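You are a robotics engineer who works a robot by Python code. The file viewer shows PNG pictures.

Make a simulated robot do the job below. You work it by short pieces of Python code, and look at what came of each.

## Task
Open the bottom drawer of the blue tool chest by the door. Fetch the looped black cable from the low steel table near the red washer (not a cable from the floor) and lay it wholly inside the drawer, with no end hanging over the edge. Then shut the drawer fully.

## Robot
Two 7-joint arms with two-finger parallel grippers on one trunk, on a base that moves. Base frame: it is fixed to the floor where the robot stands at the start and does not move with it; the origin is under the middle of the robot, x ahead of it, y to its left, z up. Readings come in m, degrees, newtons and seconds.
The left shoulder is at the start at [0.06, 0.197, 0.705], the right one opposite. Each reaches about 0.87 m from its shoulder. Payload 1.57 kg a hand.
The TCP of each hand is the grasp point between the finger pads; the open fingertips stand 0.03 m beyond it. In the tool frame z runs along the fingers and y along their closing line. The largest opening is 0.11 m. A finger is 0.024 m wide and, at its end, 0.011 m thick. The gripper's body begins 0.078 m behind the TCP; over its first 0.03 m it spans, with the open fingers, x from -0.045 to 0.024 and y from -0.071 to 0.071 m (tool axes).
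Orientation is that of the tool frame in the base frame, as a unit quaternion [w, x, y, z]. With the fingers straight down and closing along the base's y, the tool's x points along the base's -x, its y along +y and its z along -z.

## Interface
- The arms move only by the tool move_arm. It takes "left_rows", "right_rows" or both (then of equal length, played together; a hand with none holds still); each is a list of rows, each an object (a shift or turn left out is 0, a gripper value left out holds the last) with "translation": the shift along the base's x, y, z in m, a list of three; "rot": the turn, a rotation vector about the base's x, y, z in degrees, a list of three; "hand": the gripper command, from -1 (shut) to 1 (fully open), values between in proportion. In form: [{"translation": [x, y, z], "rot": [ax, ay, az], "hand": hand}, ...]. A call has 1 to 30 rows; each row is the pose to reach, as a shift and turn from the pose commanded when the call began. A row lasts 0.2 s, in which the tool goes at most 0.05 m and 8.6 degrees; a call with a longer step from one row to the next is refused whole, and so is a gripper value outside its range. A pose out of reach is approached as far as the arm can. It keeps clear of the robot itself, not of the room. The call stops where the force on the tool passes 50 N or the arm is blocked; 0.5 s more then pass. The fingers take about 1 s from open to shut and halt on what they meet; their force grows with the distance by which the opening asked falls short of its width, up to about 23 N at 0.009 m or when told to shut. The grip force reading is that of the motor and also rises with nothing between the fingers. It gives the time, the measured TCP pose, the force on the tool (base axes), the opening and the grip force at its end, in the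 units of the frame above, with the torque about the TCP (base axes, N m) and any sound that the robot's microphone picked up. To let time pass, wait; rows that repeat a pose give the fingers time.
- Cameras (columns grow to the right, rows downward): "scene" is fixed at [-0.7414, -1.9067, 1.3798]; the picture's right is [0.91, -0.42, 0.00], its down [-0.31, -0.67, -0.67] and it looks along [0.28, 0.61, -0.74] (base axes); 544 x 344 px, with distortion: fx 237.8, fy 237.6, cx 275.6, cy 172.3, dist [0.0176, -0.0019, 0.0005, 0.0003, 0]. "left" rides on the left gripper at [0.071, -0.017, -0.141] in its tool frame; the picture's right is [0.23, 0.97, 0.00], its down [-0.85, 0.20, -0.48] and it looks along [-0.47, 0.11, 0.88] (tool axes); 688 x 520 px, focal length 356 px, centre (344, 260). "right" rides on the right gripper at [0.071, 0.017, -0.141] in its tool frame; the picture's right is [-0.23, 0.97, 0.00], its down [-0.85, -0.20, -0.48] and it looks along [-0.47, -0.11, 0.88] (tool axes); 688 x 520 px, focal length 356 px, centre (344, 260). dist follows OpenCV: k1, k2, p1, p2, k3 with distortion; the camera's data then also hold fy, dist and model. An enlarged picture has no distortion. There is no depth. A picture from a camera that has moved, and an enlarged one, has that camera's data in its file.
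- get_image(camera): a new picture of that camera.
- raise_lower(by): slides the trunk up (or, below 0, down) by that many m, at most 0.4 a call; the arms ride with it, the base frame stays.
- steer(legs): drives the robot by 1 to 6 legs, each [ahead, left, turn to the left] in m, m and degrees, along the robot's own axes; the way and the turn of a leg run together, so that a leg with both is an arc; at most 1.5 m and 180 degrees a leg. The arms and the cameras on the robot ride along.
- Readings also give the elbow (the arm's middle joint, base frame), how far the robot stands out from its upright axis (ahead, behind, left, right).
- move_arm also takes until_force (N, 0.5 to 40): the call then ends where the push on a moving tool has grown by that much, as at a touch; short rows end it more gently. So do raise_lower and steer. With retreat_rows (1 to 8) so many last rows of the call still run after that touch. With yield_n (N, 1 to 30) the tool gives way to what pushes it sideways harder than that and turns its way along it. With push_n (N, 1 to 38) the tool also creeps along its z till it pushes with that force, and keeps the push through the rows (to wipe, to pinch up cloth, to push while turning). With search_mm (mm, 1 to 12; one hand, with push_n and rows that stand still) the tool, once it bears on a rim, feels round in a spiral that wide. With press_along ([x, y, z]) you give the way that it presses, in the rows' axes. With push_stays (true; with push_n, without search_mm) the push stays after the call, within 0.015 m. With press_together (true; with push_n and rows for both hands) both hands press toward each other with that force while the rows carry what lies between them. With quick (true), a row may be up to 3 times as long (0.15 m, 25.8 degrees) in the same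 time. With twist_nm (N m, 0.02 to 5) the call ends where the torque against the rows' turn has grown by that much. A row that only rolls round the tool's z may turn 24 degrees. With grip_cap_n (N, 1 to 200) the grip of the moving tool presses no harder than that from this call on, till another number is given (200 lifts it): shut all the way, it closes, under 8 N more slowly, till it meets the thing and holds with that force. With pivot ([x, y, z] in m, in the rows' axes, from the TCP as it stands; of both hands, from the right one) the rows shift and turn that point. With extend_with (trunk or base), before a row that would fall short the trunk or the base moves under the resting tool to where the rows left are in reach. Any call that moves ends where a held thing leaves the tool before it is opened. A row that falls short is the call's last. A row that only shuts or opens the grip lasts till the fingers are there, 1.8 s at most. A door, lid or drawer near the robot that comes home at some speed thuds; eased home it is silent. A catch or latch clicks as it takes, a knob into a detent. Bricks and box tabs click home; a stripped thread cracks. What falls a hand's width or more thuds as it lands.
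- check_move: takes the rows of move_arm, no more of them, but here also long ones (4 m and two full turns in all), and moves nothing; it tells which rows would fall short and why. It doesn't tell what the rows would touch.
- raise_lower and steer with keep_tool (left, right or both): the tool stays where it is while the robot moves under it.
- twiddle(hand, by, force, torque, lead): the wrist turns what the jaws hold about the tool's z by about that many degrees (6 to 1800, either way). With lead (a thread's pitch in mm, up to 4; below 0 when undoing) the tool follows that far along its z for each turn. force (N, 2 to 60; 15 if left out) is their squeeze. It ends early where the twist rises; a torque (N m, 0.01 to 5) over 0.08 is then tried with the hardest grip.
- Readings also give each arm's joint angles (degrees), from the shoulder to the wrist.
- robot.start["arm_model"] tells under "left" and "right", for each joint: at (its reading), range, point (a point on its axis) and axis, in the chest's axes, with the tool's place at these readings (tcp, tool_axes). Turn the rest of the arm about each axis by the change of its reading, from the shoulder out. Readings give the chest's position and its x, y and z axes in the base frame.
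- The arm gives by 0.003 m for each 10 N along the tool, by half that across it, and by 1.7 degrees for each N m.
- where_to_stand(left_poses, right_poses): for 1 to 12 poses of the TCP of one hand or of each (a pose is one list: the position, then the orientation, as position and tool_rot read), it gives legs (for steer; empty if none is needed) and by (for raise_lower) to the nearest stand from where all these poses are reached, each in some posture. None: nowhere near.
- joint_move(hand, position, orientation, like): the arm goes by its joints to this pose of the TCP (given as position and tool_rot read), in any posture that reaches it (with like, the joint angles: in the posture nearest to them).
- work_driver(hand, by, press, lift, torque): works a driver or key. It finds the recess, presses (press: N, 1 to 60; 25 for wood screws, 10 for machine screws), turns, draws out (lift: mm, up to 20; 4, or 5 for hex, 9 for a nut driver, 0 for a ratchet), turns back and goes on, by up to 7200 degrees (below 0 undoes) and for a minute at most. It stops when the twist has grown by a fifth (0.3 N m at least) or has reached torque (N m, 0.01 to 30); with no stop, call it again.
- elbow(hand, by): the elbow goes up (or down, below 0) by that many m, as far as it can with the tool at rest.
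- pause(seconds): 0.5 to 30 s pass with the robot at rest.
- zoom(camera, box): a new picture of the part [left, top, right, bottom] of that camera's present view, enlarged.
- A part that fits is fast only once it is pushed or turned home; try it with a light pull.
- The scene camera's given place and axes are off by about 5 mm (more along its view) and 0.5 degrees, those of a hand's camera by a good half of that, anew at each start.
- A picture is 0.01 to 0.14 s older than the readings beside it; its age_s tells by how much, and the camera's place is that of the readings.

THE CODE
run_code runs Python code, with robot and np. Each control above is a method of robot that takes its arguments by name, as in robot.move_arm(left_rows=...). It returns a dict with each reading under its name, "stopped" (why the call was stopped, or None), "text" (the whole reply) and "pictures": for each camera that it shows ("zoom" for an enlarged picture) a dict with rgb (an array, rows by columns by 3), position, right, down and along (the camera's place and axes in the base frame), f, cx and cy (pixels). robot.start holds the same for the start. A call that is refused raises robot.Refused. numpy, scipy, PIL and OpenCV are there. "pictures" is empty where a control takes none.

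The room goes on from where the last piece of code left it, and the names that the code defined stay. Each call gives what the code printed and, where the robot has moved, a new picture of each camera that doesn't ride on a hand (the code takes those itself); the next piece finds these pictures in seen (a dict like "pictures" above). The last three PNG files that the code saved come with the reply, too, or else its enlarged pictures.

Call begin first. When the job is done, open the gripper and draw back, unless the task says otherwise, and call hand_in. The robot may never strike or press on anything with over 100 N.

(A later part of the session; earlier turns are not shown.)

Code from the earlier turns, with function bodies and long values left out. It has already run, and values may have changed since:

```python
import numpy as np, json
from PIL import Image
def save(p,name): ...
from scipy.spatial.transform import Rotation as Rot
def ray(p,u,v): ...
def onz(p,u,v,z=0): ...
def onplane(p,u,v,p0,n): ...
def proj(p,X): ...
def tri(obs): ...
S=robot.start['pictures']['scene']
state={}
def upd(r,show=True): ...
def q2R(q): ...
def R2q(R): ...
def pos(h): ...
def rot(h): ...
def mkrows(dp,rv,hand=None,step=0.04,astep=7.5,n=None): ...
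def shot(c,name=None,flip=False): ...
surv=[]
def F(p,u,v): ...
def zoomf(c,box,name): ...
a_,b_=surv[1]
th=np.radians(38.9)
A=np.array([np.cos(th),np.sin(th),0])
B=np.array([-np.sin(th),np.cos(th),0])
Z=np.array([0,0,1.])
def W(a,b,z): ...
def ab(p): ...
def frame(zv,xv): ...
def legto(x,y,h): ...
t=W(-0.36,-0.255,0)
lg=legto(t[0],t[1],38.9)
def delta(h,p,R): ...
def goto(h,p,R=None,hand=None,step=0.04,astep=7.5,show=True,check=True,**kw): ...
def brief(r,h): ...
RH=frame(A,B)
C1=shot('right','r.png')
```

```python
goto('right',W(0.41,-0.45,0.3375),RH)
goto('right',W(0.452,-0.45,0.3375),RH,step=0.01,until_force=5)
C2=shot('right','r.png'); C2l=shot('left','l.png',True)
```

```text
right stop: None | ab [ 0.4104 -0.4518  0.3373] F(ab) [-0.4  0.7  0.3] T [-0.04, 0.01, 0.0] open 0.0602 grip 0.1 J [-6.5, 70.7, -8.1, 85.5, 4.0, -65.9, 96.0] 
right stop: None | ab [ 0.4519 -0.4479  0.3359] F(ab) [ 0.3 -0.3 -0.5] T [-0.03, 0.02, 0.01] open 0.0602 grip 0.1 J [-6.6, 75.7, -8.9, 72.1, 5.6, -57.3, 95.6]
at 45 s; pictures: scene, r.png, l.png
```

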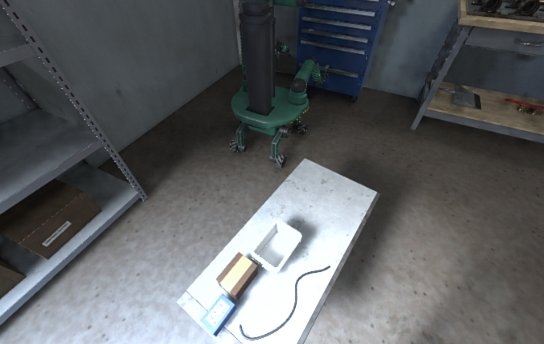

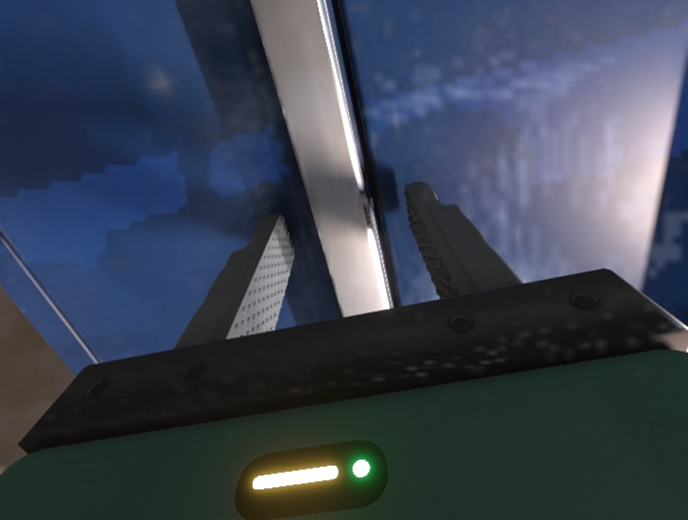

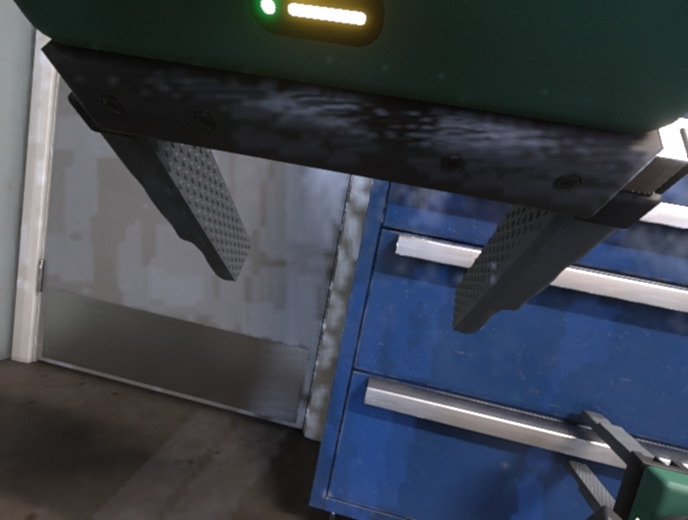

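```python
def mv(h,dp=(0,0,0),rv=(0,0,0),hand=None,step=0.04,astep=7.5,n=None,show=True,**kw):
    r=robot.move_arm(**{h+'_rows':mkrows(dp,rv,hand,step,astep,n)},**kw); upd(r,False)
    if show: brief(r,h)
    return r
mv('right',Z*0.001,hand=0.1)
mv('right',hand=-1)
mv('right',hand=-1,n=3)
mv('right',-A*0.03,step=0.004,until_force=35)
C3=shot('right','r.png'); C3l=shot('left','l.png',True)
```

```text
right stop: None | ab [ 0.4528 -0.4483  0.3378] F(ab) [-0.4 -0.   0.7] T [0.01, 0.01, -0.02] open 0.0602 grip 0.0 J [-6.6, 75.6, -8.9, 72.0, 5.6, -57.1, 95.6] 
right stop: None | ab [ 0.4511 -0.4479  0.3373] F(ab) [-1.   1.1 -0.4] T [-0.06, -0.03, -0.14] open 0.0238 grip 23.6 J [-6.6, 75.4, -8.8, 72.4, 5.5, -57.2, 95.6] 
right stop: None | ab [ 0.4511 -0.4479  0.3373] F(ab) [-1.5 -0.3 -2.4] T [0.02, -0.12, -0.3] open 0.0238 grip 23.2 J [-6.6, 75.4, -8.8, 72.5, 5.6, -57.3, 95.5] 
right stop: None | ab [ 0.4228 -0.4476  0.3362] F(ab) [ 3.2  2.3 -3.2] T [0.11, -0.02, 0.04] open 0.0238 grip 23.0 J [-7.1, 71.9, -8.5, 81.7, 5.2, -63.1, 95.7]
at 50 s; pictures: scene, r.png, l.png
```

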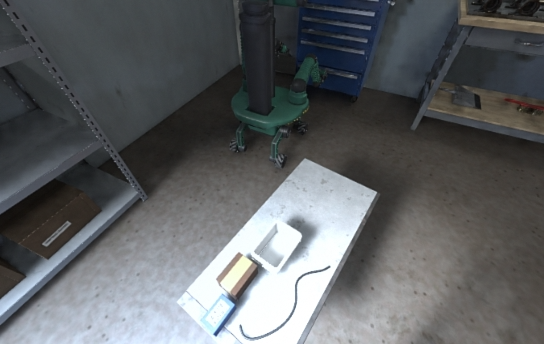

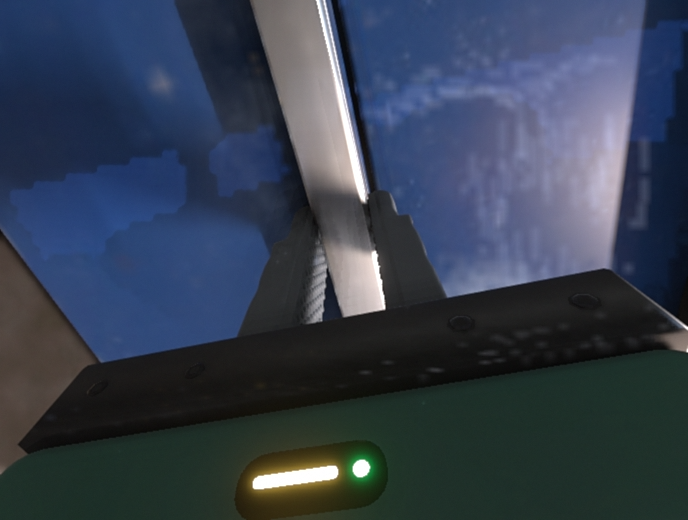

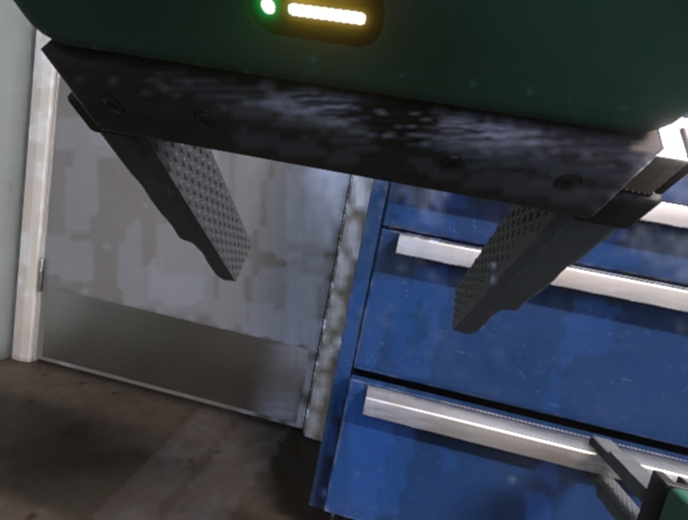

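```python
print(robot.check_move(right_rows=mkrows(-A*0.34,[0,0,0],step=0.02))['text'])
mv('right',-A*0.22,step=0.01,until_force=14,yield_n=5)
C4=shot('right','r.png'); C4l=shot('left','l.png',True)
```

```text
right hand would fall short: row 17 (row 17: joint 4 at its end (1 is at the shoulder); short by 0.015 m and 0.0 degrees; the last pose is in reach with the trunk moved by 0.05 m; with extend_with the robot looks for a place from which the rows are in reach)
right stop: None | ab [ 0.2035 -0.4482  0.3377] F(ab) [ 4.   0.6 -5. ] T [-0.31, -0.06, 0.03] open 0.0237 grip 22.7 J [-8.0, 62.6, -5.1, 130.5, 6.0, -102.8, 95.8]
at 59 s; pictures: scene, r.png, l.png
```

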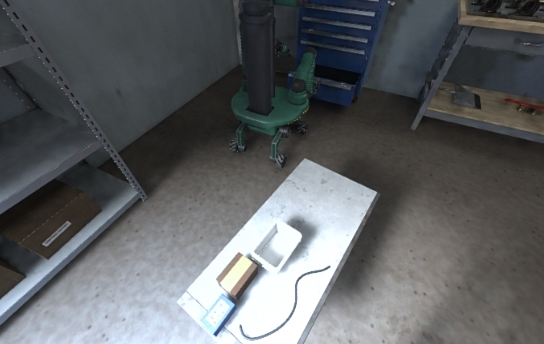

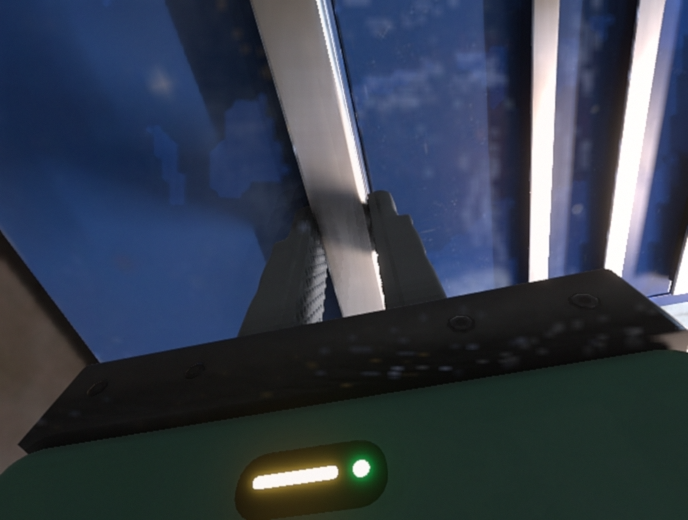

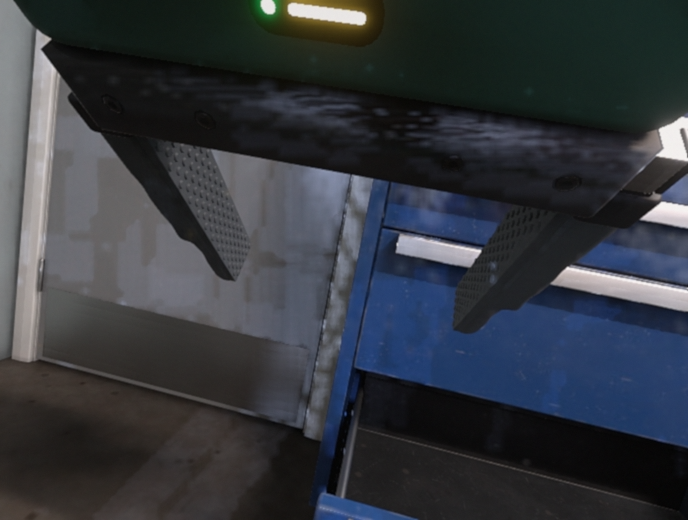

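```python
mv('right',-A*0.07,step=0.005,until_force=8,yield_n=5)
C5l=shot('left','l.png',True)
```

```text
right stop: None | ab [ 0.1332 -0.4482  0.3364] F(ab) [ 4.5  0.8 -4. ] T [-0.22, -0.04, 0.06] open 0.0237 grip 22.8 J [-15.5, 67.1, -9.2, 141.3, 13.4, -116.1, 104.5]
at 62 s; pictures: scene, l.png
```

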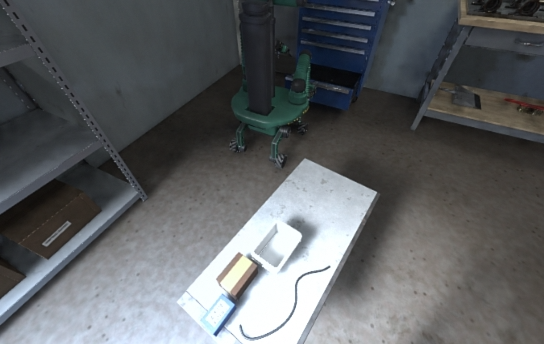

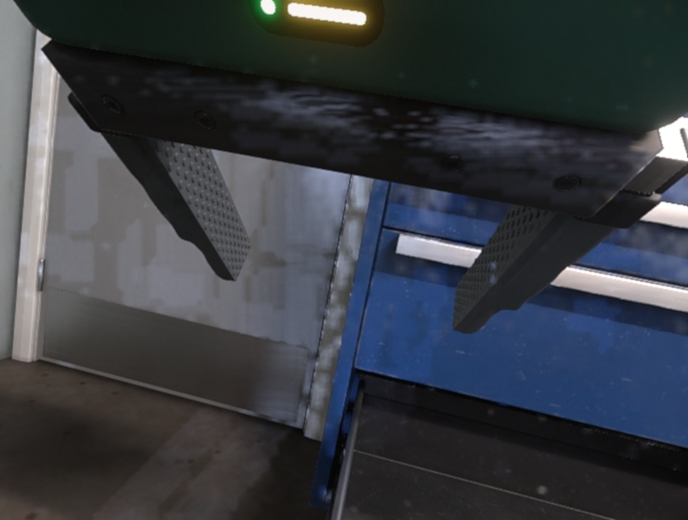

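```python
mv('right',hand=0.1); mv('right',hand=0.1,n=2)
r=upd(robot.steer(legs=[[-0.10,0,0]]),False); brief(r,'right'); print(state['robot x, y, heading'])
r=upd(robot.raise_lower(by=0.3),False); brief(r,'right')
print(ab(pos('left')))
```

```text
right stop: None | ab [ 0.1325 -0.4473  0.3369] F(ab) [-0.3  0.1  0.4] T [-0.03, 0.01, -0.01] open 0.0609 grip 0.1 J [-15.5, 67.1, -9.3, 141.3, 13.3, -116.0, 104.6] 
right stop: None | ab [ 0.1325 -0.4473  0.3369] F(ab) [ 0.   0.2 -0.3] T [-0.01, 0.01, 0.05] open 0.0609 grip 0.1 J [-15.5, 67.1, -9.3, 141.4, 13.3, -116.0, 104.6] 
right stop: None | ab [ 0.0327 -0.4482  0.3369] F(ab) [-0.1 -0.1 -0.9] T [0.02, 0.03, 0.01] open 0.0609 grip 0.0 J [-15.5, 67.0, -9.2, 141.3, 13.4, -115.9, 104.5] 
[-0.1888, -0.4896, 39.1]
right stop: None | ab [ 0.0319 -0.4473  0.6367] F(ab) [-1.  -0.1  1. ] T [0.0, 0.01, 0.0] open 0.0609 grip 0.0 J [-15.5, 66.8, -9.2, 141.5, 13.3, -115.9, 104.5] 
[ 0.0617 -0.1304  0.8477]
at 70 s; pictures: scene
```

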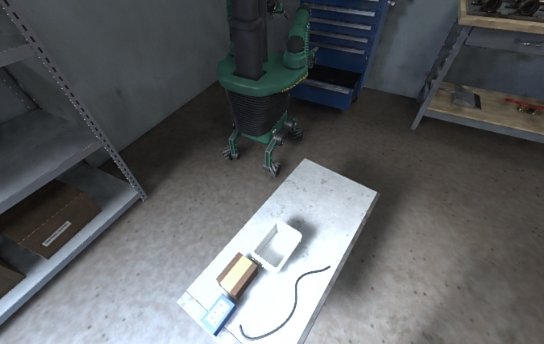

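```python
RD=frame(-Z,-A)
goto('right',W(0.12,-0.45,0.66),RH)
goto('right',W(0.17,-0.45,0.62),RD,hand=1)
D1=shot('right','r.png',True)
```

```text
right stop: None | ab [ 0.1201 -0.45    0.6609] F(ab) [-0.   0.3  0.7] T [0.0, 0.01, -0.04] open 0.0609 grip 0.1 J [-15.5, 58.6, -12.8, 130.3, 8.8, -96.7, 102.1] 
right stop: None | ab [ 0.1689 -0.4502  0.6167] F(ab) [-0.2  0.3  0.6] T [-0.03, -0.01, 0.02] open 0.1099 grip 0.0 J [-24.8, 66.9, -52.8, 62.2, -129.7, -72.1, 157.2]
at 75 s; pictures: scene, r.png
```

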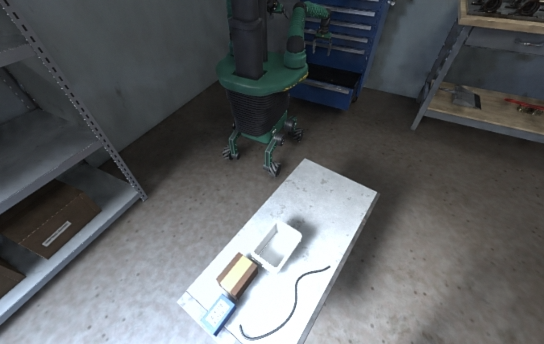

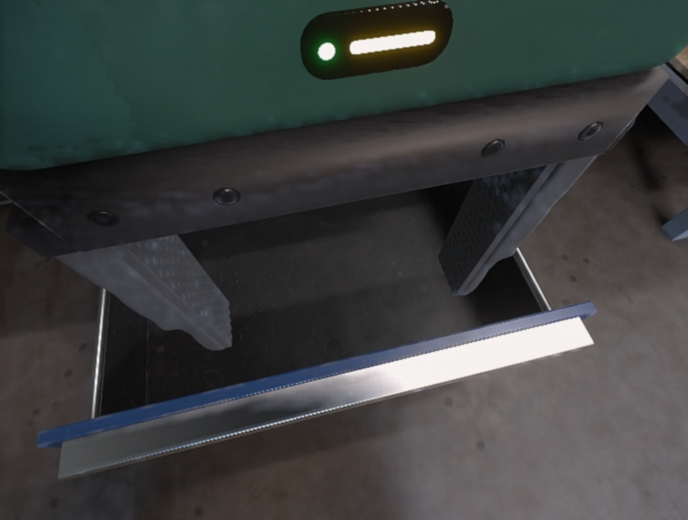

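```python
def tilt(deg,fw=None):
    fw=A if fw is None else fw
    t=np.radians(deg); return frame(-Z*np.cos(t)+fw*np.sin(t),-fw*np.cos(t)-Z*np.sin(t))
r=upd(robot.joint_move(hand='right',position=W(0.10,-0.45,0.66).tolist(),orientation=R2q(tilt(20)),like=[0,30,0,110,0,20,0]),False); brief(r,'right')
D2=shot('right','r.png',True)
def bright(p,name,g=0.55,flip=True):
    im=(255*(np.asarray(p['rgb'])/255.)**g).astype(np.uint8)
    Image.fromarray(im[::-1,::-1] if flip else im).save(name)
bright(D2,'r.png'); bright(C5l,'l.png')
```

```text
right stop: None | ab [ 0.0997 -0.4489  0.6615] F(ab) [0.2 0.5 0.1] T [-0.02, 0.0, -0.02] open 0.1099 grip 0.0 J [-1.0, 28.0, 0.0, 108.9, -1.0, 23.0, 2.1]
at 79 s; pictures: scene, r.png, l.png
```

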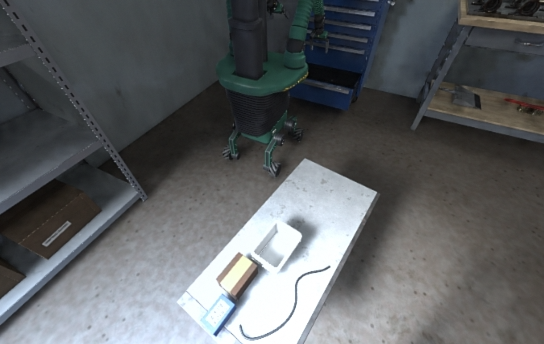

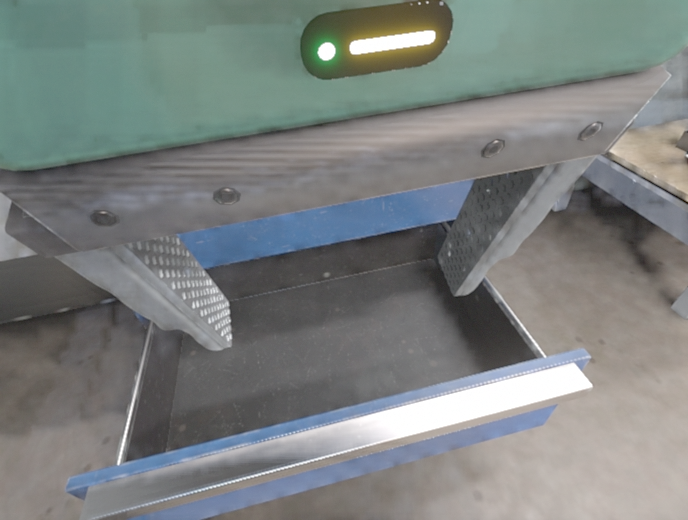

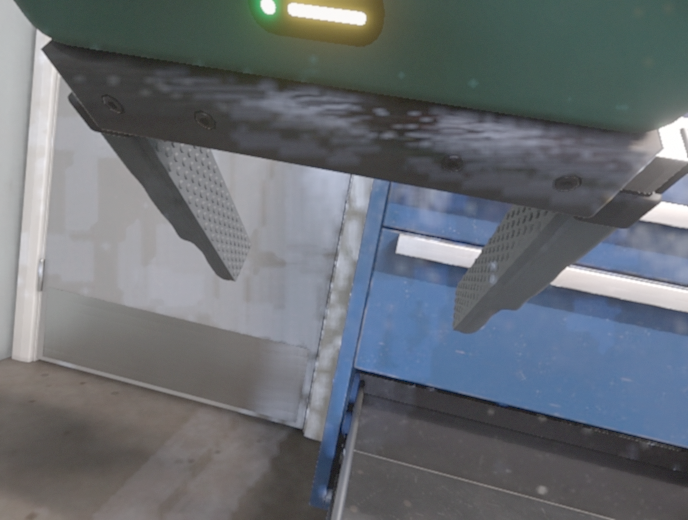

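```python
def az_line(obs):
    # line parallel to B seen in several views: solve for (a,z)
    M=[];y=[]
    for o in obs:
        p,d=ray(*o); p=ab(p); d=ab(d)
        n=np.array([-d[2],d[0]]); n/=np.linalg.norm(n); M.append(n); y.append(n@p[[0,2]])
    return np.linalg.lstsq(np.array(M),np.array(y),rcond=None)[0]
print('floor/back',az_line([F(C5l,357,451),F(C5l,560,500),F(D2,232,302),F(D2,437,260)]))
for z in (0.15,0.17):
  print(z,[ab(onz(*F(D2,*uv),z)) for uv in [(168,450),(182,345),(437,260)]], ab(onz(*F(C5l,357,451),z)))
for uv in [(68,480),(66,489),(584,349),(591,356)]: print(ab(onz(*F(D2,*uv),0.355)))
for z in (0.3,0.33): print(z,[ab(onz(*F(D2,*uv),z)) for uv in [(119,463),(152,324),(545,357),(486,280)]])
print(ab(onplane(*F(D2,544,424),W(0.167,0,0),A)))
```

```text
floor/back [0.5284 0.214 ]
0.15 [array([ 0.2828, -0.1461,  0.15  ]), array([ 0.4997, -0.1442,  0.15  ]), array([ 0.589 , -0.7596,  0.15  ])] [ 0.6166 -0.172   0.15  ]
0.17 [array([ 0.2731, -0.1554,  0.17  ]), array([ 0.4829, -0.1535,  0.17  ]), array([ 0.5693, -0.749 ,  0.17  ])] [ 0.5875 -0.1709  0.17  ]
[ 0.1781 -0.1367  0.355 ]
[ 0.1692 -0.1377  0.355 ]
[ 0.1775 -0.7576  0.355 ]
[ 0.1666 -0.7587  0.355 ]
0.3 [array([ 0.2092, -0.156 ,  0.3   ]), array([ 0.4341, -0.1569,  0.3   ]), array([ 0.2063, -0.7413,  0.3   ]), array([ 0.3679, -0.7395,  0.3   ])]
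0.33 [array([ 0.1946, -0.1738,  0.33  ]), array([ 0.405 , -0.1747,  0.33  ]), array([ 0.1919, -0.7214,  0.33  ]), array([ 0.3431, -0.7197,  0.33  ])]
[ 0.167  -0.7595  0.1567]
at 79 s; pictures: none, as the robot has not moved
```

```python
import matplotlib; matplotlib.use('Agg')
```

```text
Traceback (most recent call last):
  File "code21", line 2, in <module>
    import matplotlib; matplotlib.use('Agg')
    ^^^^^^^^^^^^^^^^^
ModuleNotFoundError: No module named 'matplotlib'
at 79 s; pictures: none, as the robot has not moved
```

```python
for n,uv in dict(c1=(305,158),c2=(379,193),c3=(177,301),e=(300,340),end1=(330,267),m1=(298,280),m2=(294,305),m3=(270,331),m4=(248,338),end2=(241,326)).items():
    p=onz(S,*uv,0.45); print(n,p,ab(p))
a_,b_=surv[1]
print('far corner',ab(onz(*F(a_,375,391),0.45)))
for n,uv in dict(rackleg1=(168,355),rackleg2=(405,397),washer=(458,415),hose1=(215,427),hose2=(140,400),hose3=(103,375),tray=(275,425),pipe=(493,420),floorcable=(560,450)).items():
    print(n,ab(onz(*F(a_,*uv),0)))
print('rack near leg',ab(tri([F(a_,335,273),F(b_,875-688,330)])[0]),ab(tri([F(a_,313,405),F(b_,915-688,436)])[0]))
print('shelf',ab(onz(S,146,200)),ab(onz(S,0,325)),'bench',ab(onz(S,413,129)))
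print('floor cable',ab(onz(*F(b_,1074-688,450),0)))
print('robot',ab(state['robot x, y, heading'][:2]+[0]))
```

```text
c1 [-0.1908 -1.1135  0.45  ] [-0.8477 -0.7468  0.45  ]
c2 [ 0.0143 -1.4784  0.45  ] [-0.9173 -1.1596  0.45  ]
c3 [-0.9585 -1.5503  0.45  ] [-1.7195 -0.6046  0.45  ]
e [-0.6207 -1.8323  0.45  ] [-1.6337 -1.0362  0.45  ]
end1 [-0.4034 -1.6791  0.45  ] [-1.3684 -1.0534  0.45  ]
m1 [-0.5387 -1.6693  0.45  ] [-1.4675 -0.9608  0.45  ]
m2 [-0.5913 -1.7363  0.45  ] [-1.5505 -0.98    0.45  ]
m3 [-0.698 -1.77   0.45 ] [-1.6547 -0.9391  0.45  ]
m4 [-0.7698 -1.7571  0.45  ] [-1.7025 -0.8841  0.45  ]
end2 [-0.7794 -1.7168  0.45  ] [-1.6846 -0.8466  0.45  ]
far corner [-1.7981 -1.0217  0.45  ]
rackleg1 [-1.7496 -2.5583  0.    ]
rackleg2 [-2.7384 -1.2687  0.    ]
washer [-2.8477 -0.9346  0.    ]
hose1 [-1.5695 -1.7198  0.    ]
hose2 [-1.393  -2.1325  0.    ]
hose3 [-1.3405 -2.4806  0.    ]
tray [-1.8184 -1.5574  0.    ]
pipe [-3.0061 -0.7534  0.    ]
floorcable [-3.0281 -0.3689  0.    ]
rack near leg [-1.6643 -1.2227  0.8612] [-1.8703 -1.374   0.2032]
shelf [-1.2895  0.2377  0.    ] [-2.1447  0.2976  0.    ] bench [ 0.4034 -1.3762  0.    ]
floor cable [-2.1526 -0.7031  0.    ]
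robot [-0.4541 -0.2624  0.    ]
at 79 s; pictures: none, as the robot has not moved
```

```python
def rab():
    x,y,h=state['robot x, y, heading']; p=ab([x,y,0]); return np.array([p[0],p[1],(h-38.9+180)%360-180])
def drive(a,b,h,**kw):
    t=W(a,b,0); lg=[float(v) for v in legto(t[0],t[1],h+38.9)]
    r=upd(robot.steer(legs=[lg],**kw),False)
    ex=[l for l in r['text'].split('\n') if not any(l.startswith(k) for k in ['time_s','left_','right_','trunk travel','robot x','stands out','chest ','left joints allow','right joints allow'])]
    print('drive',r['stopped'],rab(),state['stands out'],ex if ex else ''); return r
r=upd(robot.raise_lower(by=0.15),False)
drive(-0.42,-0.26,-90)
drive(-0.37,-0.30,-90)
drive(-0.37,-1.5,-90)
drive(-0.37,-1.55,180)
E1=shot('left','l.png',True);E2=shot('right','r.png',True)
```

```text
drive None [ -0.4373  -0.2796 -90.2   ] [0.581, 0.325, 0.309, 0.304] 
drive None [ -0.3651  -0.301  -90.1   ] [0.581, 0.326, 0.303, 0.305] 
drive None [ -0.3853  -1.493  -91.5   ] [0.58, 0.323, 0.303, 0.305] 
drive None [  -0.4124   -1.5401 -180.    ] [0.581, 0.315, 0.296, 0.307]
at 97 s; pictures: scene, l.png, r.png
```

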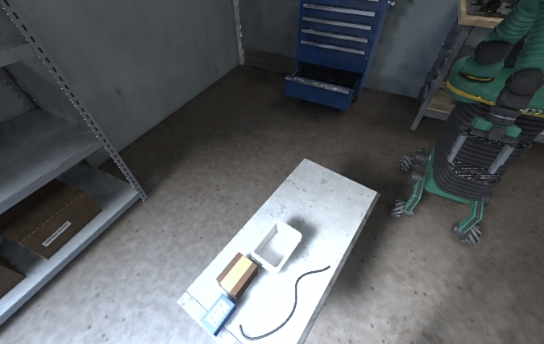

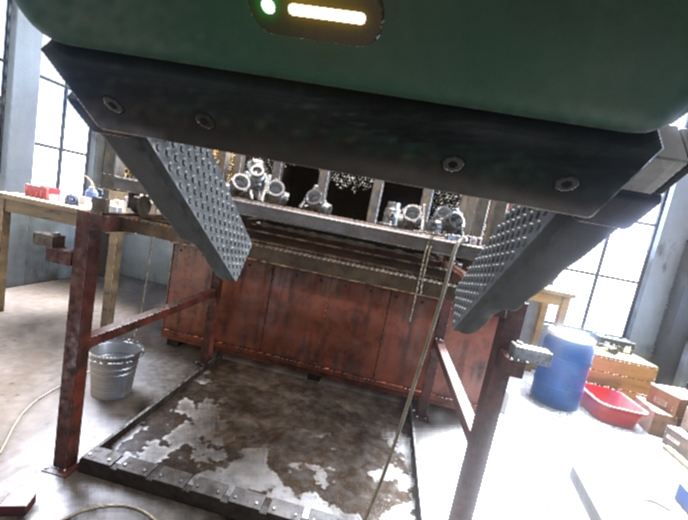

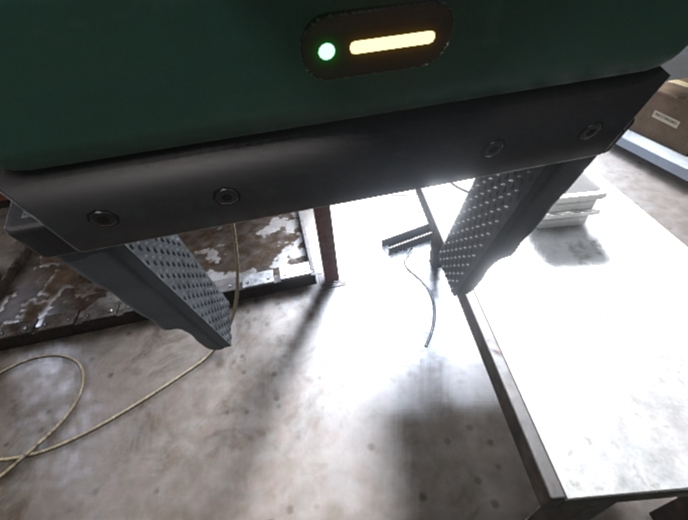

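```python
for n,uv in dict(fc1=(427,347),fc2=(434,305),fc3=(405,262),leg=(332,284),h1=(214,352),h2=(130,408),h3=(30,455),h4=(82,375),h5=(0,462),foot=(386,250)).items():
    print(n,ab(onz(*F(E2,*uv),0)))
print(ab(onz(*F(E2,566,498),0.45)),ab(onz(*F(E2,548,500),0.45)),ab(onz(*F(E2,420,190),0.45)))
print('bracket',ab(tri([F(E1,548,355),F(surv[1][0],323,303)])[0]), tri([F(E1,548,355),F(surv[1][0],323,303)])[1])
print('post top',ab(tri([F(E1,525,305),F(surv[1][0],335,272)])[0]))
bright(E2,'r.png',1.6)
```

```text
fc1 [-1.4116 -1.0624  0.    ]
fc2 [-1.5564 -0.9791 -0.    ]
fc3 [-1.7809 -0.9988  0.    ]
leg [-1.7478 -1.2854  0.    ]
h1 [-1.5668 -1.6947  0.    ]
h2 [-1.4418 -1.9179  0.    ]
h3 [-1.375  -2.1501  0.    ]
h4 [-1.5916 -2.0909  0.    ]
h5 [-1.3757 -2.2219  0.    ]
foot [-1.8679 -1.0456 -0.    ]
[-0.9211 -1.1414  0.45  ] [-0.9239 -1.1608  0.45  ] [-1.5589 -1.0577  0.45  ]
bracket [-1.628  -1.2388  0.7836] [0.0055612466793289565, 0.005561246679329112]
post top [-1.7213 -1.2803  0.8864]
at 97 s; pictures: r.png
```

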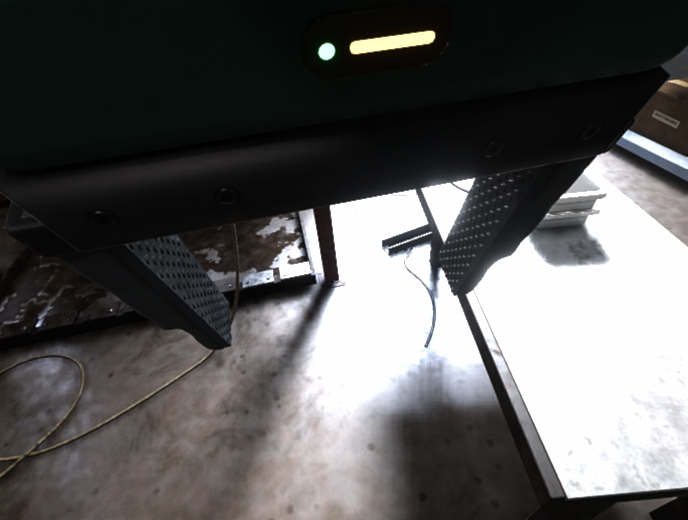

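```python
drive(-0.55,-1.62,81)
FW=W(np.cos(np.radians(81)),np.sin(np.radians(81)),0); LF=np.cross(Z,FW)
c=np.array(state['robot x, y, heading'][:2]+[0])
print(ab(pos('left')),ab(pos('right')),state['chest position'])
goto('left',c+FW*0.5+LF*0.2+Z*0.85,tilt(0,FW))
drive(-0.95,-1.58,81)
E3=shot('left','l.png',True);E4=shot('right','r.png',True)
```

```text
drive None [-0.5389 -1.4921 80.7   ] [0.581, 0.322, 0.304, 0.306] 
[-0.5846 -0.9618  0.9981] [-0.2625 -0.9752  0.811 ] [0.5173, -1.5019, 0.9821]
left stop: None | ab [-0.6577 -0.9643  0.851 ] F(ab) [-0.4 -0.7  0.1] T [-0.01, 0.02, 0.02] open 0.1101 grip 0.1 J [-11.6, 27.0, -15.5, 99.0, 8.4, 54.9, -6.9] 
drive None [-0.9455 -1.5839 81.    ] [0.581, 0.331, 0.304, 0.306]
at 108 s; pictures: scene, l.png, r.png
```

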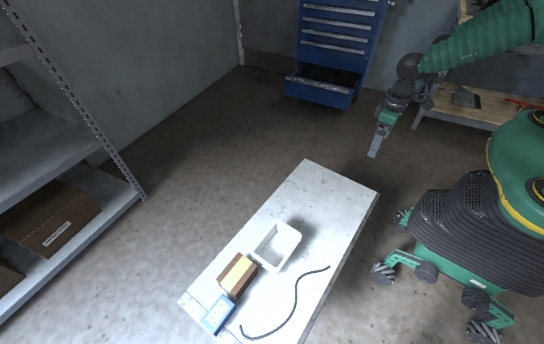

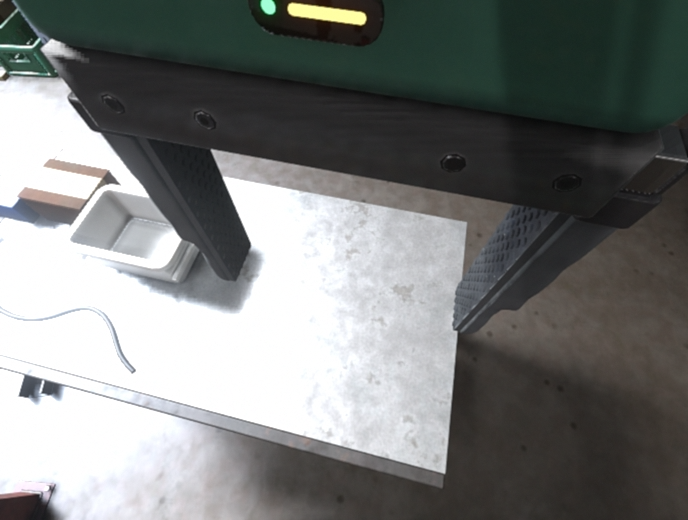

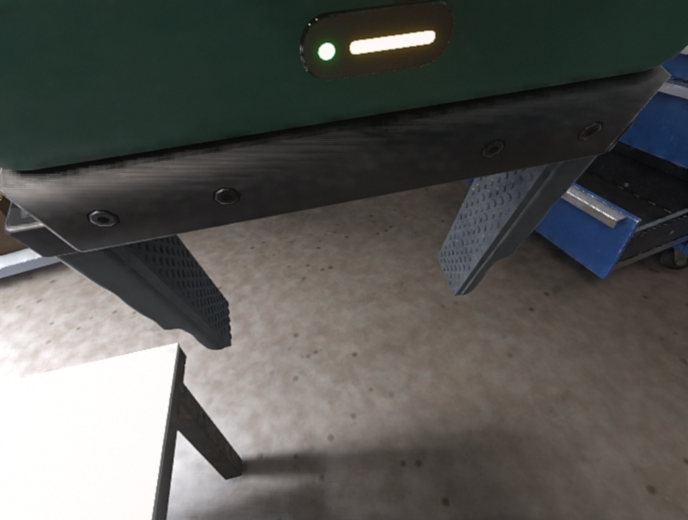

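```python
drive(-1.09,-1.535,81)
goto('left',W(-1.40,-1.0,0.78),tilt(0,FW))
print(ab(state['left_elbow']))
E5=shot('left','l.png',True)
z5=robot.zoom(camera='scene',box=[220,250,350,344])['pictures']['zoom']; save(z5,'z.png')
```

```text
drive None [-1.096  -1.5344 80.7   ] [0.581, 0.325, 0.303, 0.301] 
left stop: None | ab [-1.4013 -1.0011  0.7794] F(ab) [-0.5 -0.5  0.3] T [0.0, -0.05, -0.01] open 0.1101 grip 0.0 J [13.7, 36.7, -15.2, 98.1, 12.6, 46.7, -34.5] 
[-1.3049 -1.2295  1.2115]
at 112 s; pictures: scene, l.png, z.png
```

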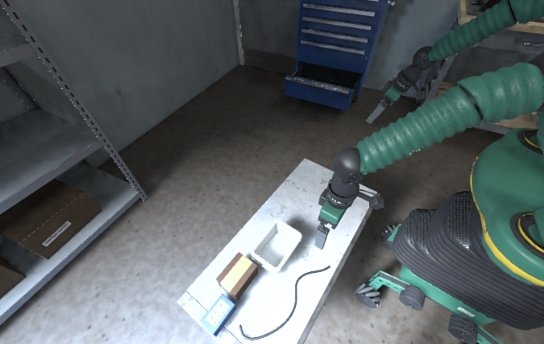

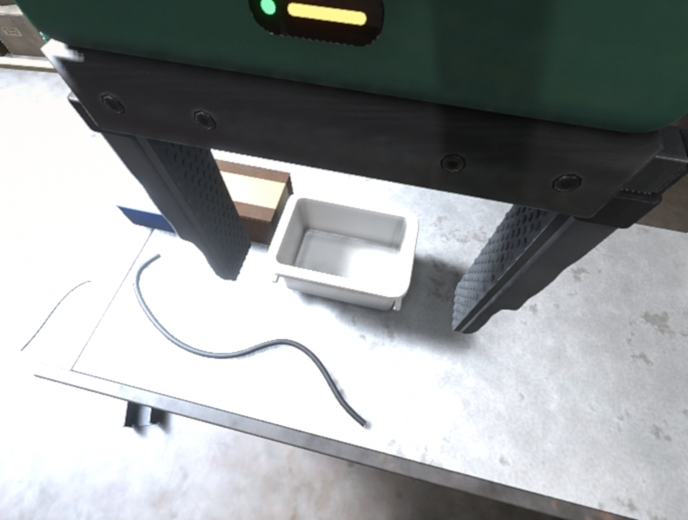

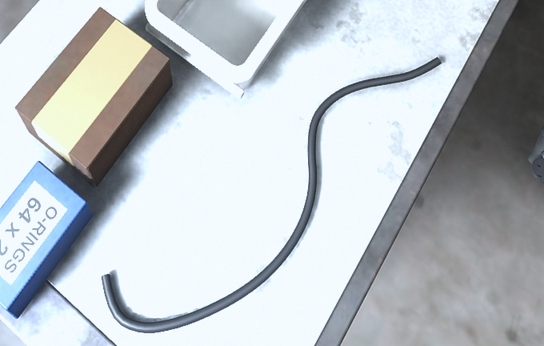

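```python
for o in ([F(E5,366,425),(z5,440,61)],[F(E5,159,256),(z5,107,274)],[F(E5,366,425),F(E3,134,371)]):
    X,e=tri(o); print(ab(X),e)
pts=[(366,425),(341,400),(326,373),(308,351),(285,341),(262,346),(240,354),(215,355),(188,349),(163,331),(145,307),(137,285),(143,267),(159,256)]
P=np.array([ab(onz(*F(E5,*p),0.457)) for p in pts]); s=np.r_[0,np.cumsum(np.linalg.norm(np.diff(P,axis=0),axis=1))]
for p,q in zip(P,s): print(p,round(q,3))
print('bin',ab(onz(*F(E5,286,287),0.45)),ab(onz(*F(E5,390,311),0.45)),'box',ab(onz(*F(E5,268,245),0.45)))
```

```text
[-1.3734 -1.0486  0.4706] [0.004645048898846027, 0.0046450488988459574]
[-1.6822 -0.8436  0.4655] [0.0020158440022705498, 0.0020158440022706226]
[-1.3711 -1.042   0.4549] [0.0010961716235280336, 0.0010961716235276728]
[-1.3714 -1.0432  0.457 ] 0.0
[-1.4028 -1.0178  0.457 ] 0.04
[-1.424  -0.9873  0.457 ] 0.077
[-1.4499 -0.9615  0.457 ] 0.114
[-1.4815 -0.9506  0.457 ] 0.148
[-1.5105 -0.9592  0.457 ] 0.178
[-1.5369 -0.9715  0.457 ] 0.207
[-1.5688 -0.9751  0.457 ] 0.239
[-1.6056 -0.9699  0.457 ] 0.276
[-1.6455 -0.9487  0.457 ] 0.321
[-1.6807 -0.9173  0.457 ] 0.369
[-1.7032 -0.8856  0.457 ] 0.407
[-1.7045 -0.8568  0.457 ] 0.436
[-1.6871 -0.8372  0.457 ] 0.463
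bin [-1.4931 -0.8706  0.45  ] [-1.3434 -0.8964  0.45  ] box [-1.531  -0.8027  0.45  ]
at 112 s; pictures: none, as the robot has not moved
```

```python
r=upd(robot.raise_lower(by=-0.12),False); brief(r,'left')
def hd(deg): return W(np.cos(np.radians(deg)),np.sin(np.radians(deg)),0)
RG=tilt(0,hd(183))
goto('left',W(-1.50,-0.99,0.66),tilt(0,hd(130)))
goto('left',W(-1.56,-0.975,0.60),RG,hand=0.0)
print(ab(state['left_elbow']))
G1=shot('left','l.png',True)
```

```text
left stop: None | ab [-1.4006 -1.0016  0.6604] F(ab) [-0.8 -0.   0.2] T [0.03, 0.01, -0.01] open 0.1101 grip 0.1 J [13.0, 36.8, -16.0, 98.1, 13.2, 46.9, -34.9] 
left stop: None | ab [-1.5018 -0.9895  0.6593] F(ab) [ 0.   0.4 -0.5] T [0.05, 0.02, 0.01] open 0.1101 grip 0.2 J [18.3, 46.1, -26.4, 84.4, 23.2, 55.1, -1.8] 
left stop: None | ab [-1.5598 -0.9764  0.6012] F(ab) [0.8 0.  0.4] T [0.01, -0.02, 0.02] open 0.0549 grip 0.1 J [21.6, 61.5, -33.9, 70.8, 35.4, 58.1, 42.0] 
[-1.3556 -1.169   0.9889]
at 118 s; pictures: scene, l.png
```

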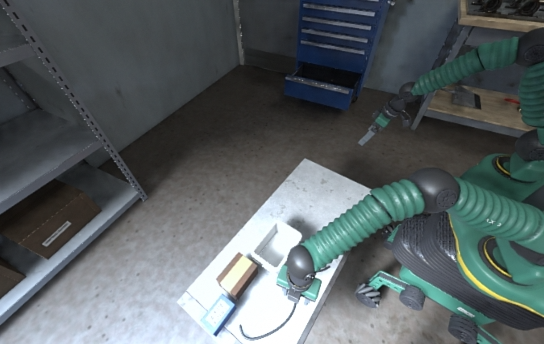

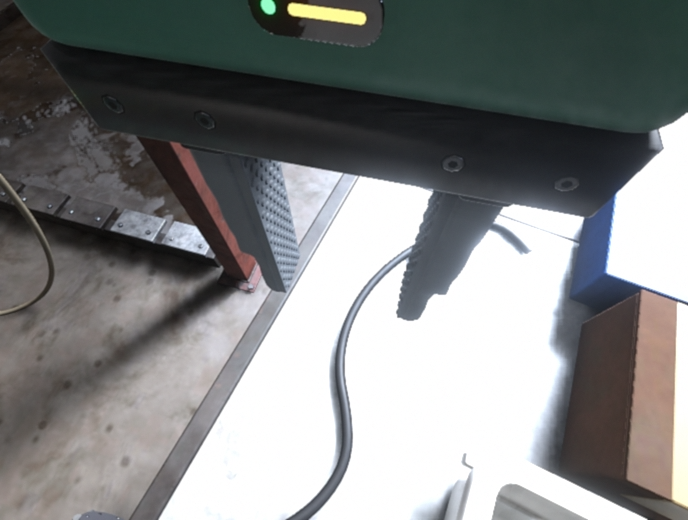

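```python
print([ (ab(x[0]),x[1]) for x in [tri([F(G1,526,250),F(E5,159,256)])]])
for uv in [(385,269),(358,302),(344,335),(339,370),(345,410),(346,450)]: print(ab(onz(*F(G1,*uv),0.457)))
goto('left',W(-1.56,-0.975,0.52),RG)
G2=shot('left','l.png',True)
```

```text
[(array([-1.6595, -0.8597,  0.5005]), [0.0002650039512297625, 0.0002650039512298728])]
[-1.6362 -0.9614  0.457 ]
[-1.5995 -0.9764  0.457 ]
[-1.5689 -0.9799  0.457 ]
[-1.5414 -0.976   0.457 ]
[-1.5152 -0.9638  0.457 ]
[-1.4906 -0.956   0.457 ]
left stop: None | ab [-1.56   -0.9726  0.5168] F(ab) [-0.2  0.3  0.1] T [0.03, -0.01, -0.01] open 0.0549 grip 0.1 J [22.9, 71.4, -31.7, 67.2, 39.0, 51.4, 41.2]
at 119 s; pictures: scene, l.png
```

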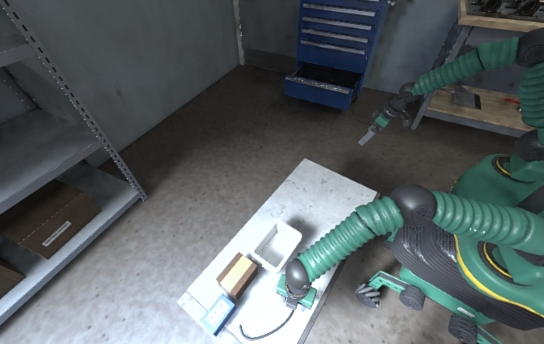

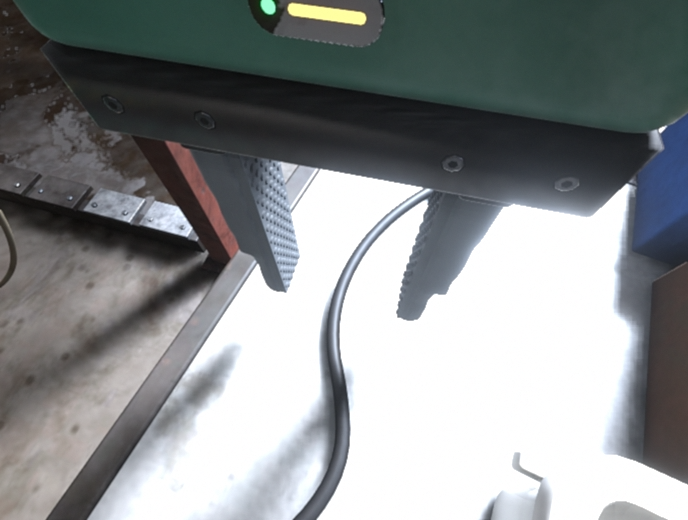

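```python
for uv in [(358,260),(341,295),(333,330),(337,370)]: print(ab(onz(*F(G2,*uv),0.457)))
goto('left',W(-1.56,-0.9785,0.50),RG)
mv('left',-Z*0.03,step=0.002,until_force=3)
G3=shot('left','l.png',True)
```

```text
[-1.5964 -0.9753  0.457 ]
[-1.57  -0.979  0.457]
[-1.5476 -0.9774  0.457 ]
[-1.5266 -0.9688  0.457 ]
left stop: None | ab [-1.5575 -0.9797  0.5031] F(ab) [-0.1 -0.3  0.8] T [0.0, 0.02, 0.01] open 0.0549 grip 0.0 J [23.7, 72.3, -30.5, 68.3, 40.0, 49.1, 40.2] 
left stop: stopped in row 13 (left hand): the force on the tool changed by as much as was asked; the commanded pose now lies on the row's line, as far along as the tool got | ab [-1.5589 -0.9794  0.4804] F(ab) [ 0.4 -0.3  0.9] T [-0.01, -0.02, -0.02] open 0.0551 grip 0.3 J [24.5, 75.3, -29.7, 66.3, 40.3, 47.9, 40.3] ["stopped in row 13 (left hand): the force on the tool changed by as much as was asked; the commanded pose now lies on the row's line, as far along as the tool got"]
at 123 s; pictures: scene, l.png
```

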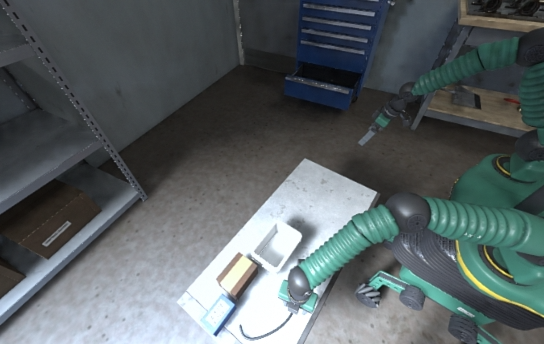

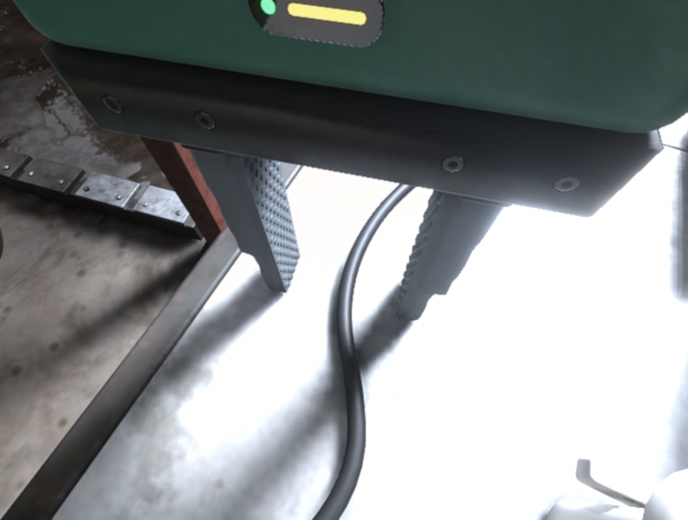

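```python
mv('left',Z*0.0008)
mv('left',hand=-1,grip_cap_n=18)
mv('left',hand=-1,n=2)
mv('left',Z*0.05,step=0.008)
G4=shot('left','l.png',True)
z6=robot.zoom(camera='scene',box=[220,250,350,344])['pictures']['zoom']; save(z6,'z.png')
```

```text
left stop: None | ab [-1.5589 -0.9792  0.4804] F(ab) [-0.6 -0.6 -0.3] T [-0.08, -0.02, 0.03] open 0.0548 grip 0.3 J [24.5, 75.2, -29.7, 66.3, 40.3, 47.9, 40.3] 
left stop: None | ab [-1.5589 -0.9787  0.4808] F(ab) [ 0.9 -1.   0. ] T [0.0, -0.02, 0.03] open 0.0074 grip 17.9 J [24.5, 75.3, -29.7, 66.0, 40.2, 48.2, 40.5] 
left stop: None | ab [-1.559  -0.9788  0.4808] F(ab) [-0.2  0.   0.2] T [-0.03, 0.02, 0.02] open 0.0074 grip 17.4 J [24.5, 75.3, -29.7, 66.0, 40.2, 48.2, 40.5] 
left stop: None | ab [-1.5583 -0.9784  0.5313] F(ab) [0.3 0.  0.1] T [0.04, 0.0, -0.02] open 0.0078 grip 17.4 J [23.1, 68.7, -31.2, 69.9, 38.3, 51.3, 40.8]
at 127 s; pictures: scene, l.png, z.png
```

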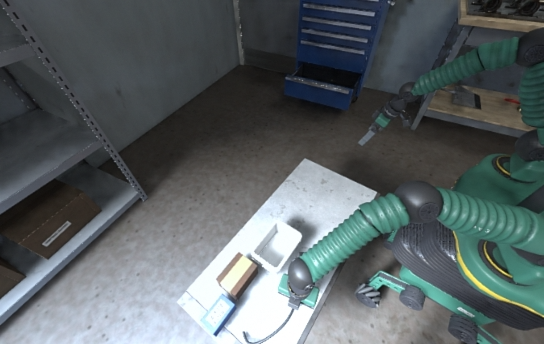

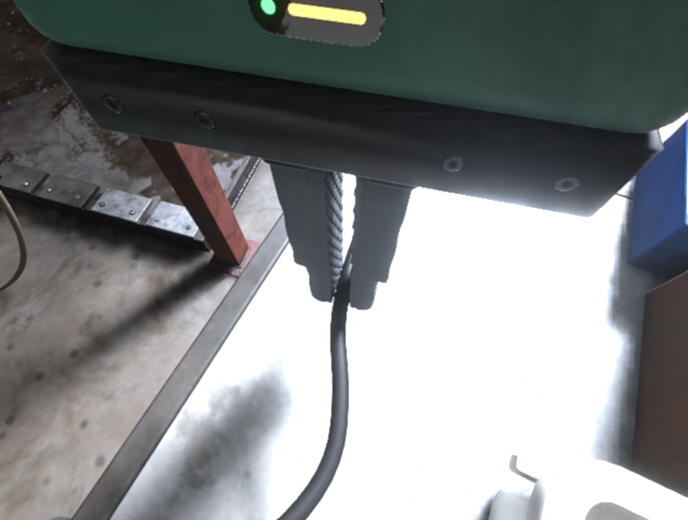

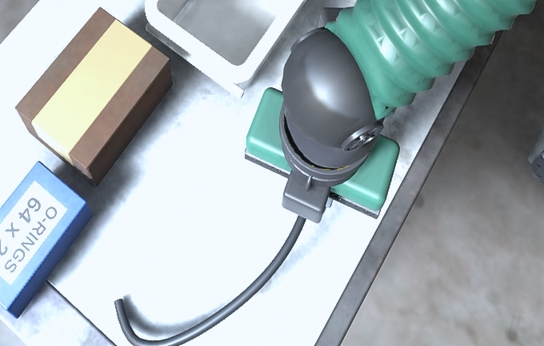

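```python
mv('left',Z*0.10,step=0.012)
r=upd(robot.raise_lower(by=0.17),False); brief(r,'left')
G5=shot('left','l.png',True)
goto('left',W(-1.25,-1.03,0.80),tilt(0,hd(171)),step=0.02)
G6=shot('left','l2.png',True)
z6=robot.zoom(camera='scene',box=[250,130,450,300])['pictures']['zoom']; save(z6,'z.png')
```

```text
left stop: None | ab [-1.5589 -0.9784  0.6322] F(ab) [-0.4  0.1  0.8] T [-0.01, 0.01, -0.01] open 0.0077 grip 17.2 J [21.1, 57.4, -34.7, 72.3, 33.8, 60.1, 42.6] 
left stop: None | ab [-1.5601 -0.9772  0.8005] F(ab) [-0.6 -0.1  1.3] T [0.01, -0.01, 0.0] open 0.0077 grip 17.0 J [20.6, 57.7, -35.7, 72.3, 34.8, 60.4, 42.1] 
left stop: None | ab [-1.2479 -1.0314  0.7996] F(ab) [ 0.   1.1 -1.2] T [0.02, -0.01, -0.03] open 0.0077 grip 17.2 J [-22.5, 38.1, -34.6, 111.0, 32.6, 40.6, 58.5]
at 136 s; pictures: scene, l.png, l2.png, z.png
```

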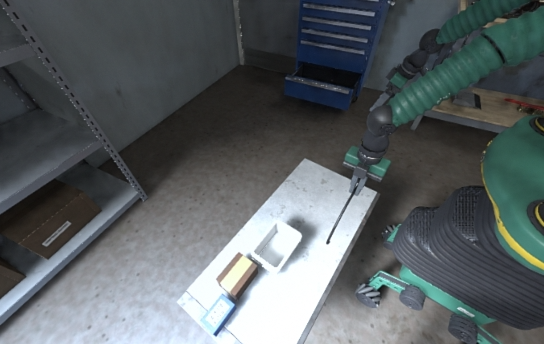

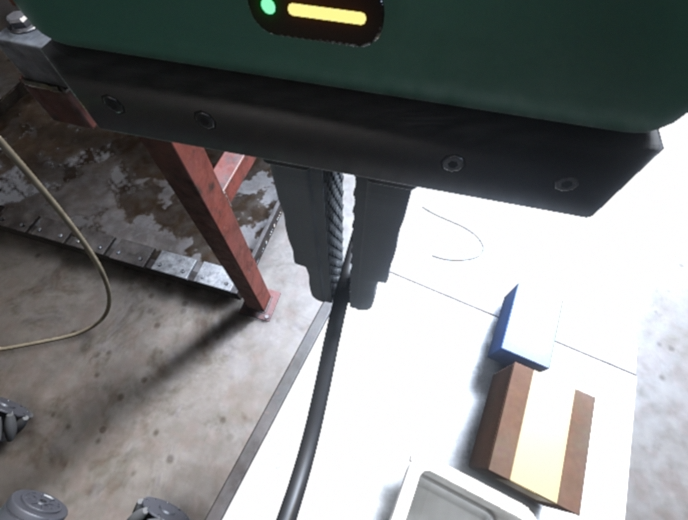

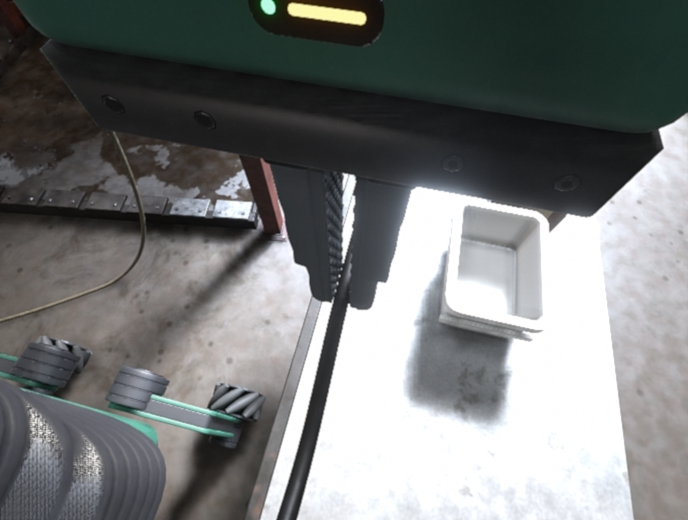

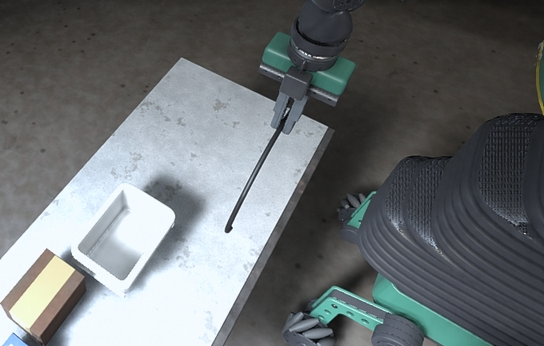

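```python
drive(-0.95,-1.60,81)
drive(-0.38,-1.62,81); 
a0,b0,_=rab()
upd(robot.steer(legs=[[0,0,float(90-rab()[2])]]),False)
drive(-0.38,-1.25,90)
brief(r,'left')
z7=robot.zoom(camera='scene',box=[240,0,480,170])['pictures']['zoom']; save(z7,'z.png')
print(ab(pos('right')))
```

```text
drive None [-0.9464 -1.5964 81.    ] [0.582, 0.329, 0.304, 0.306] 
drive None [-0.3644 -1.6233 81.5   ] [0.582, 0.327, 0.287, 0.305] 
drive None [-0.3815 -1.2491 90.1   ] [0.583, 0.329, 0.308, 0.295] 
left stop: None | ab [-0.6174 -0.7764  0.7997] F(ab) [-0.2  0.2 -0.1] T [0.03, -0.03, -0.03] open 0.0077 grip 17.9 J [-22.5, 38.1, -34.6, 110.9, 32.6, 40.6, 58.5] 
[-0.1916 -0.6855  0.86  ]
at 146 s; pictures: scene, z.png
```

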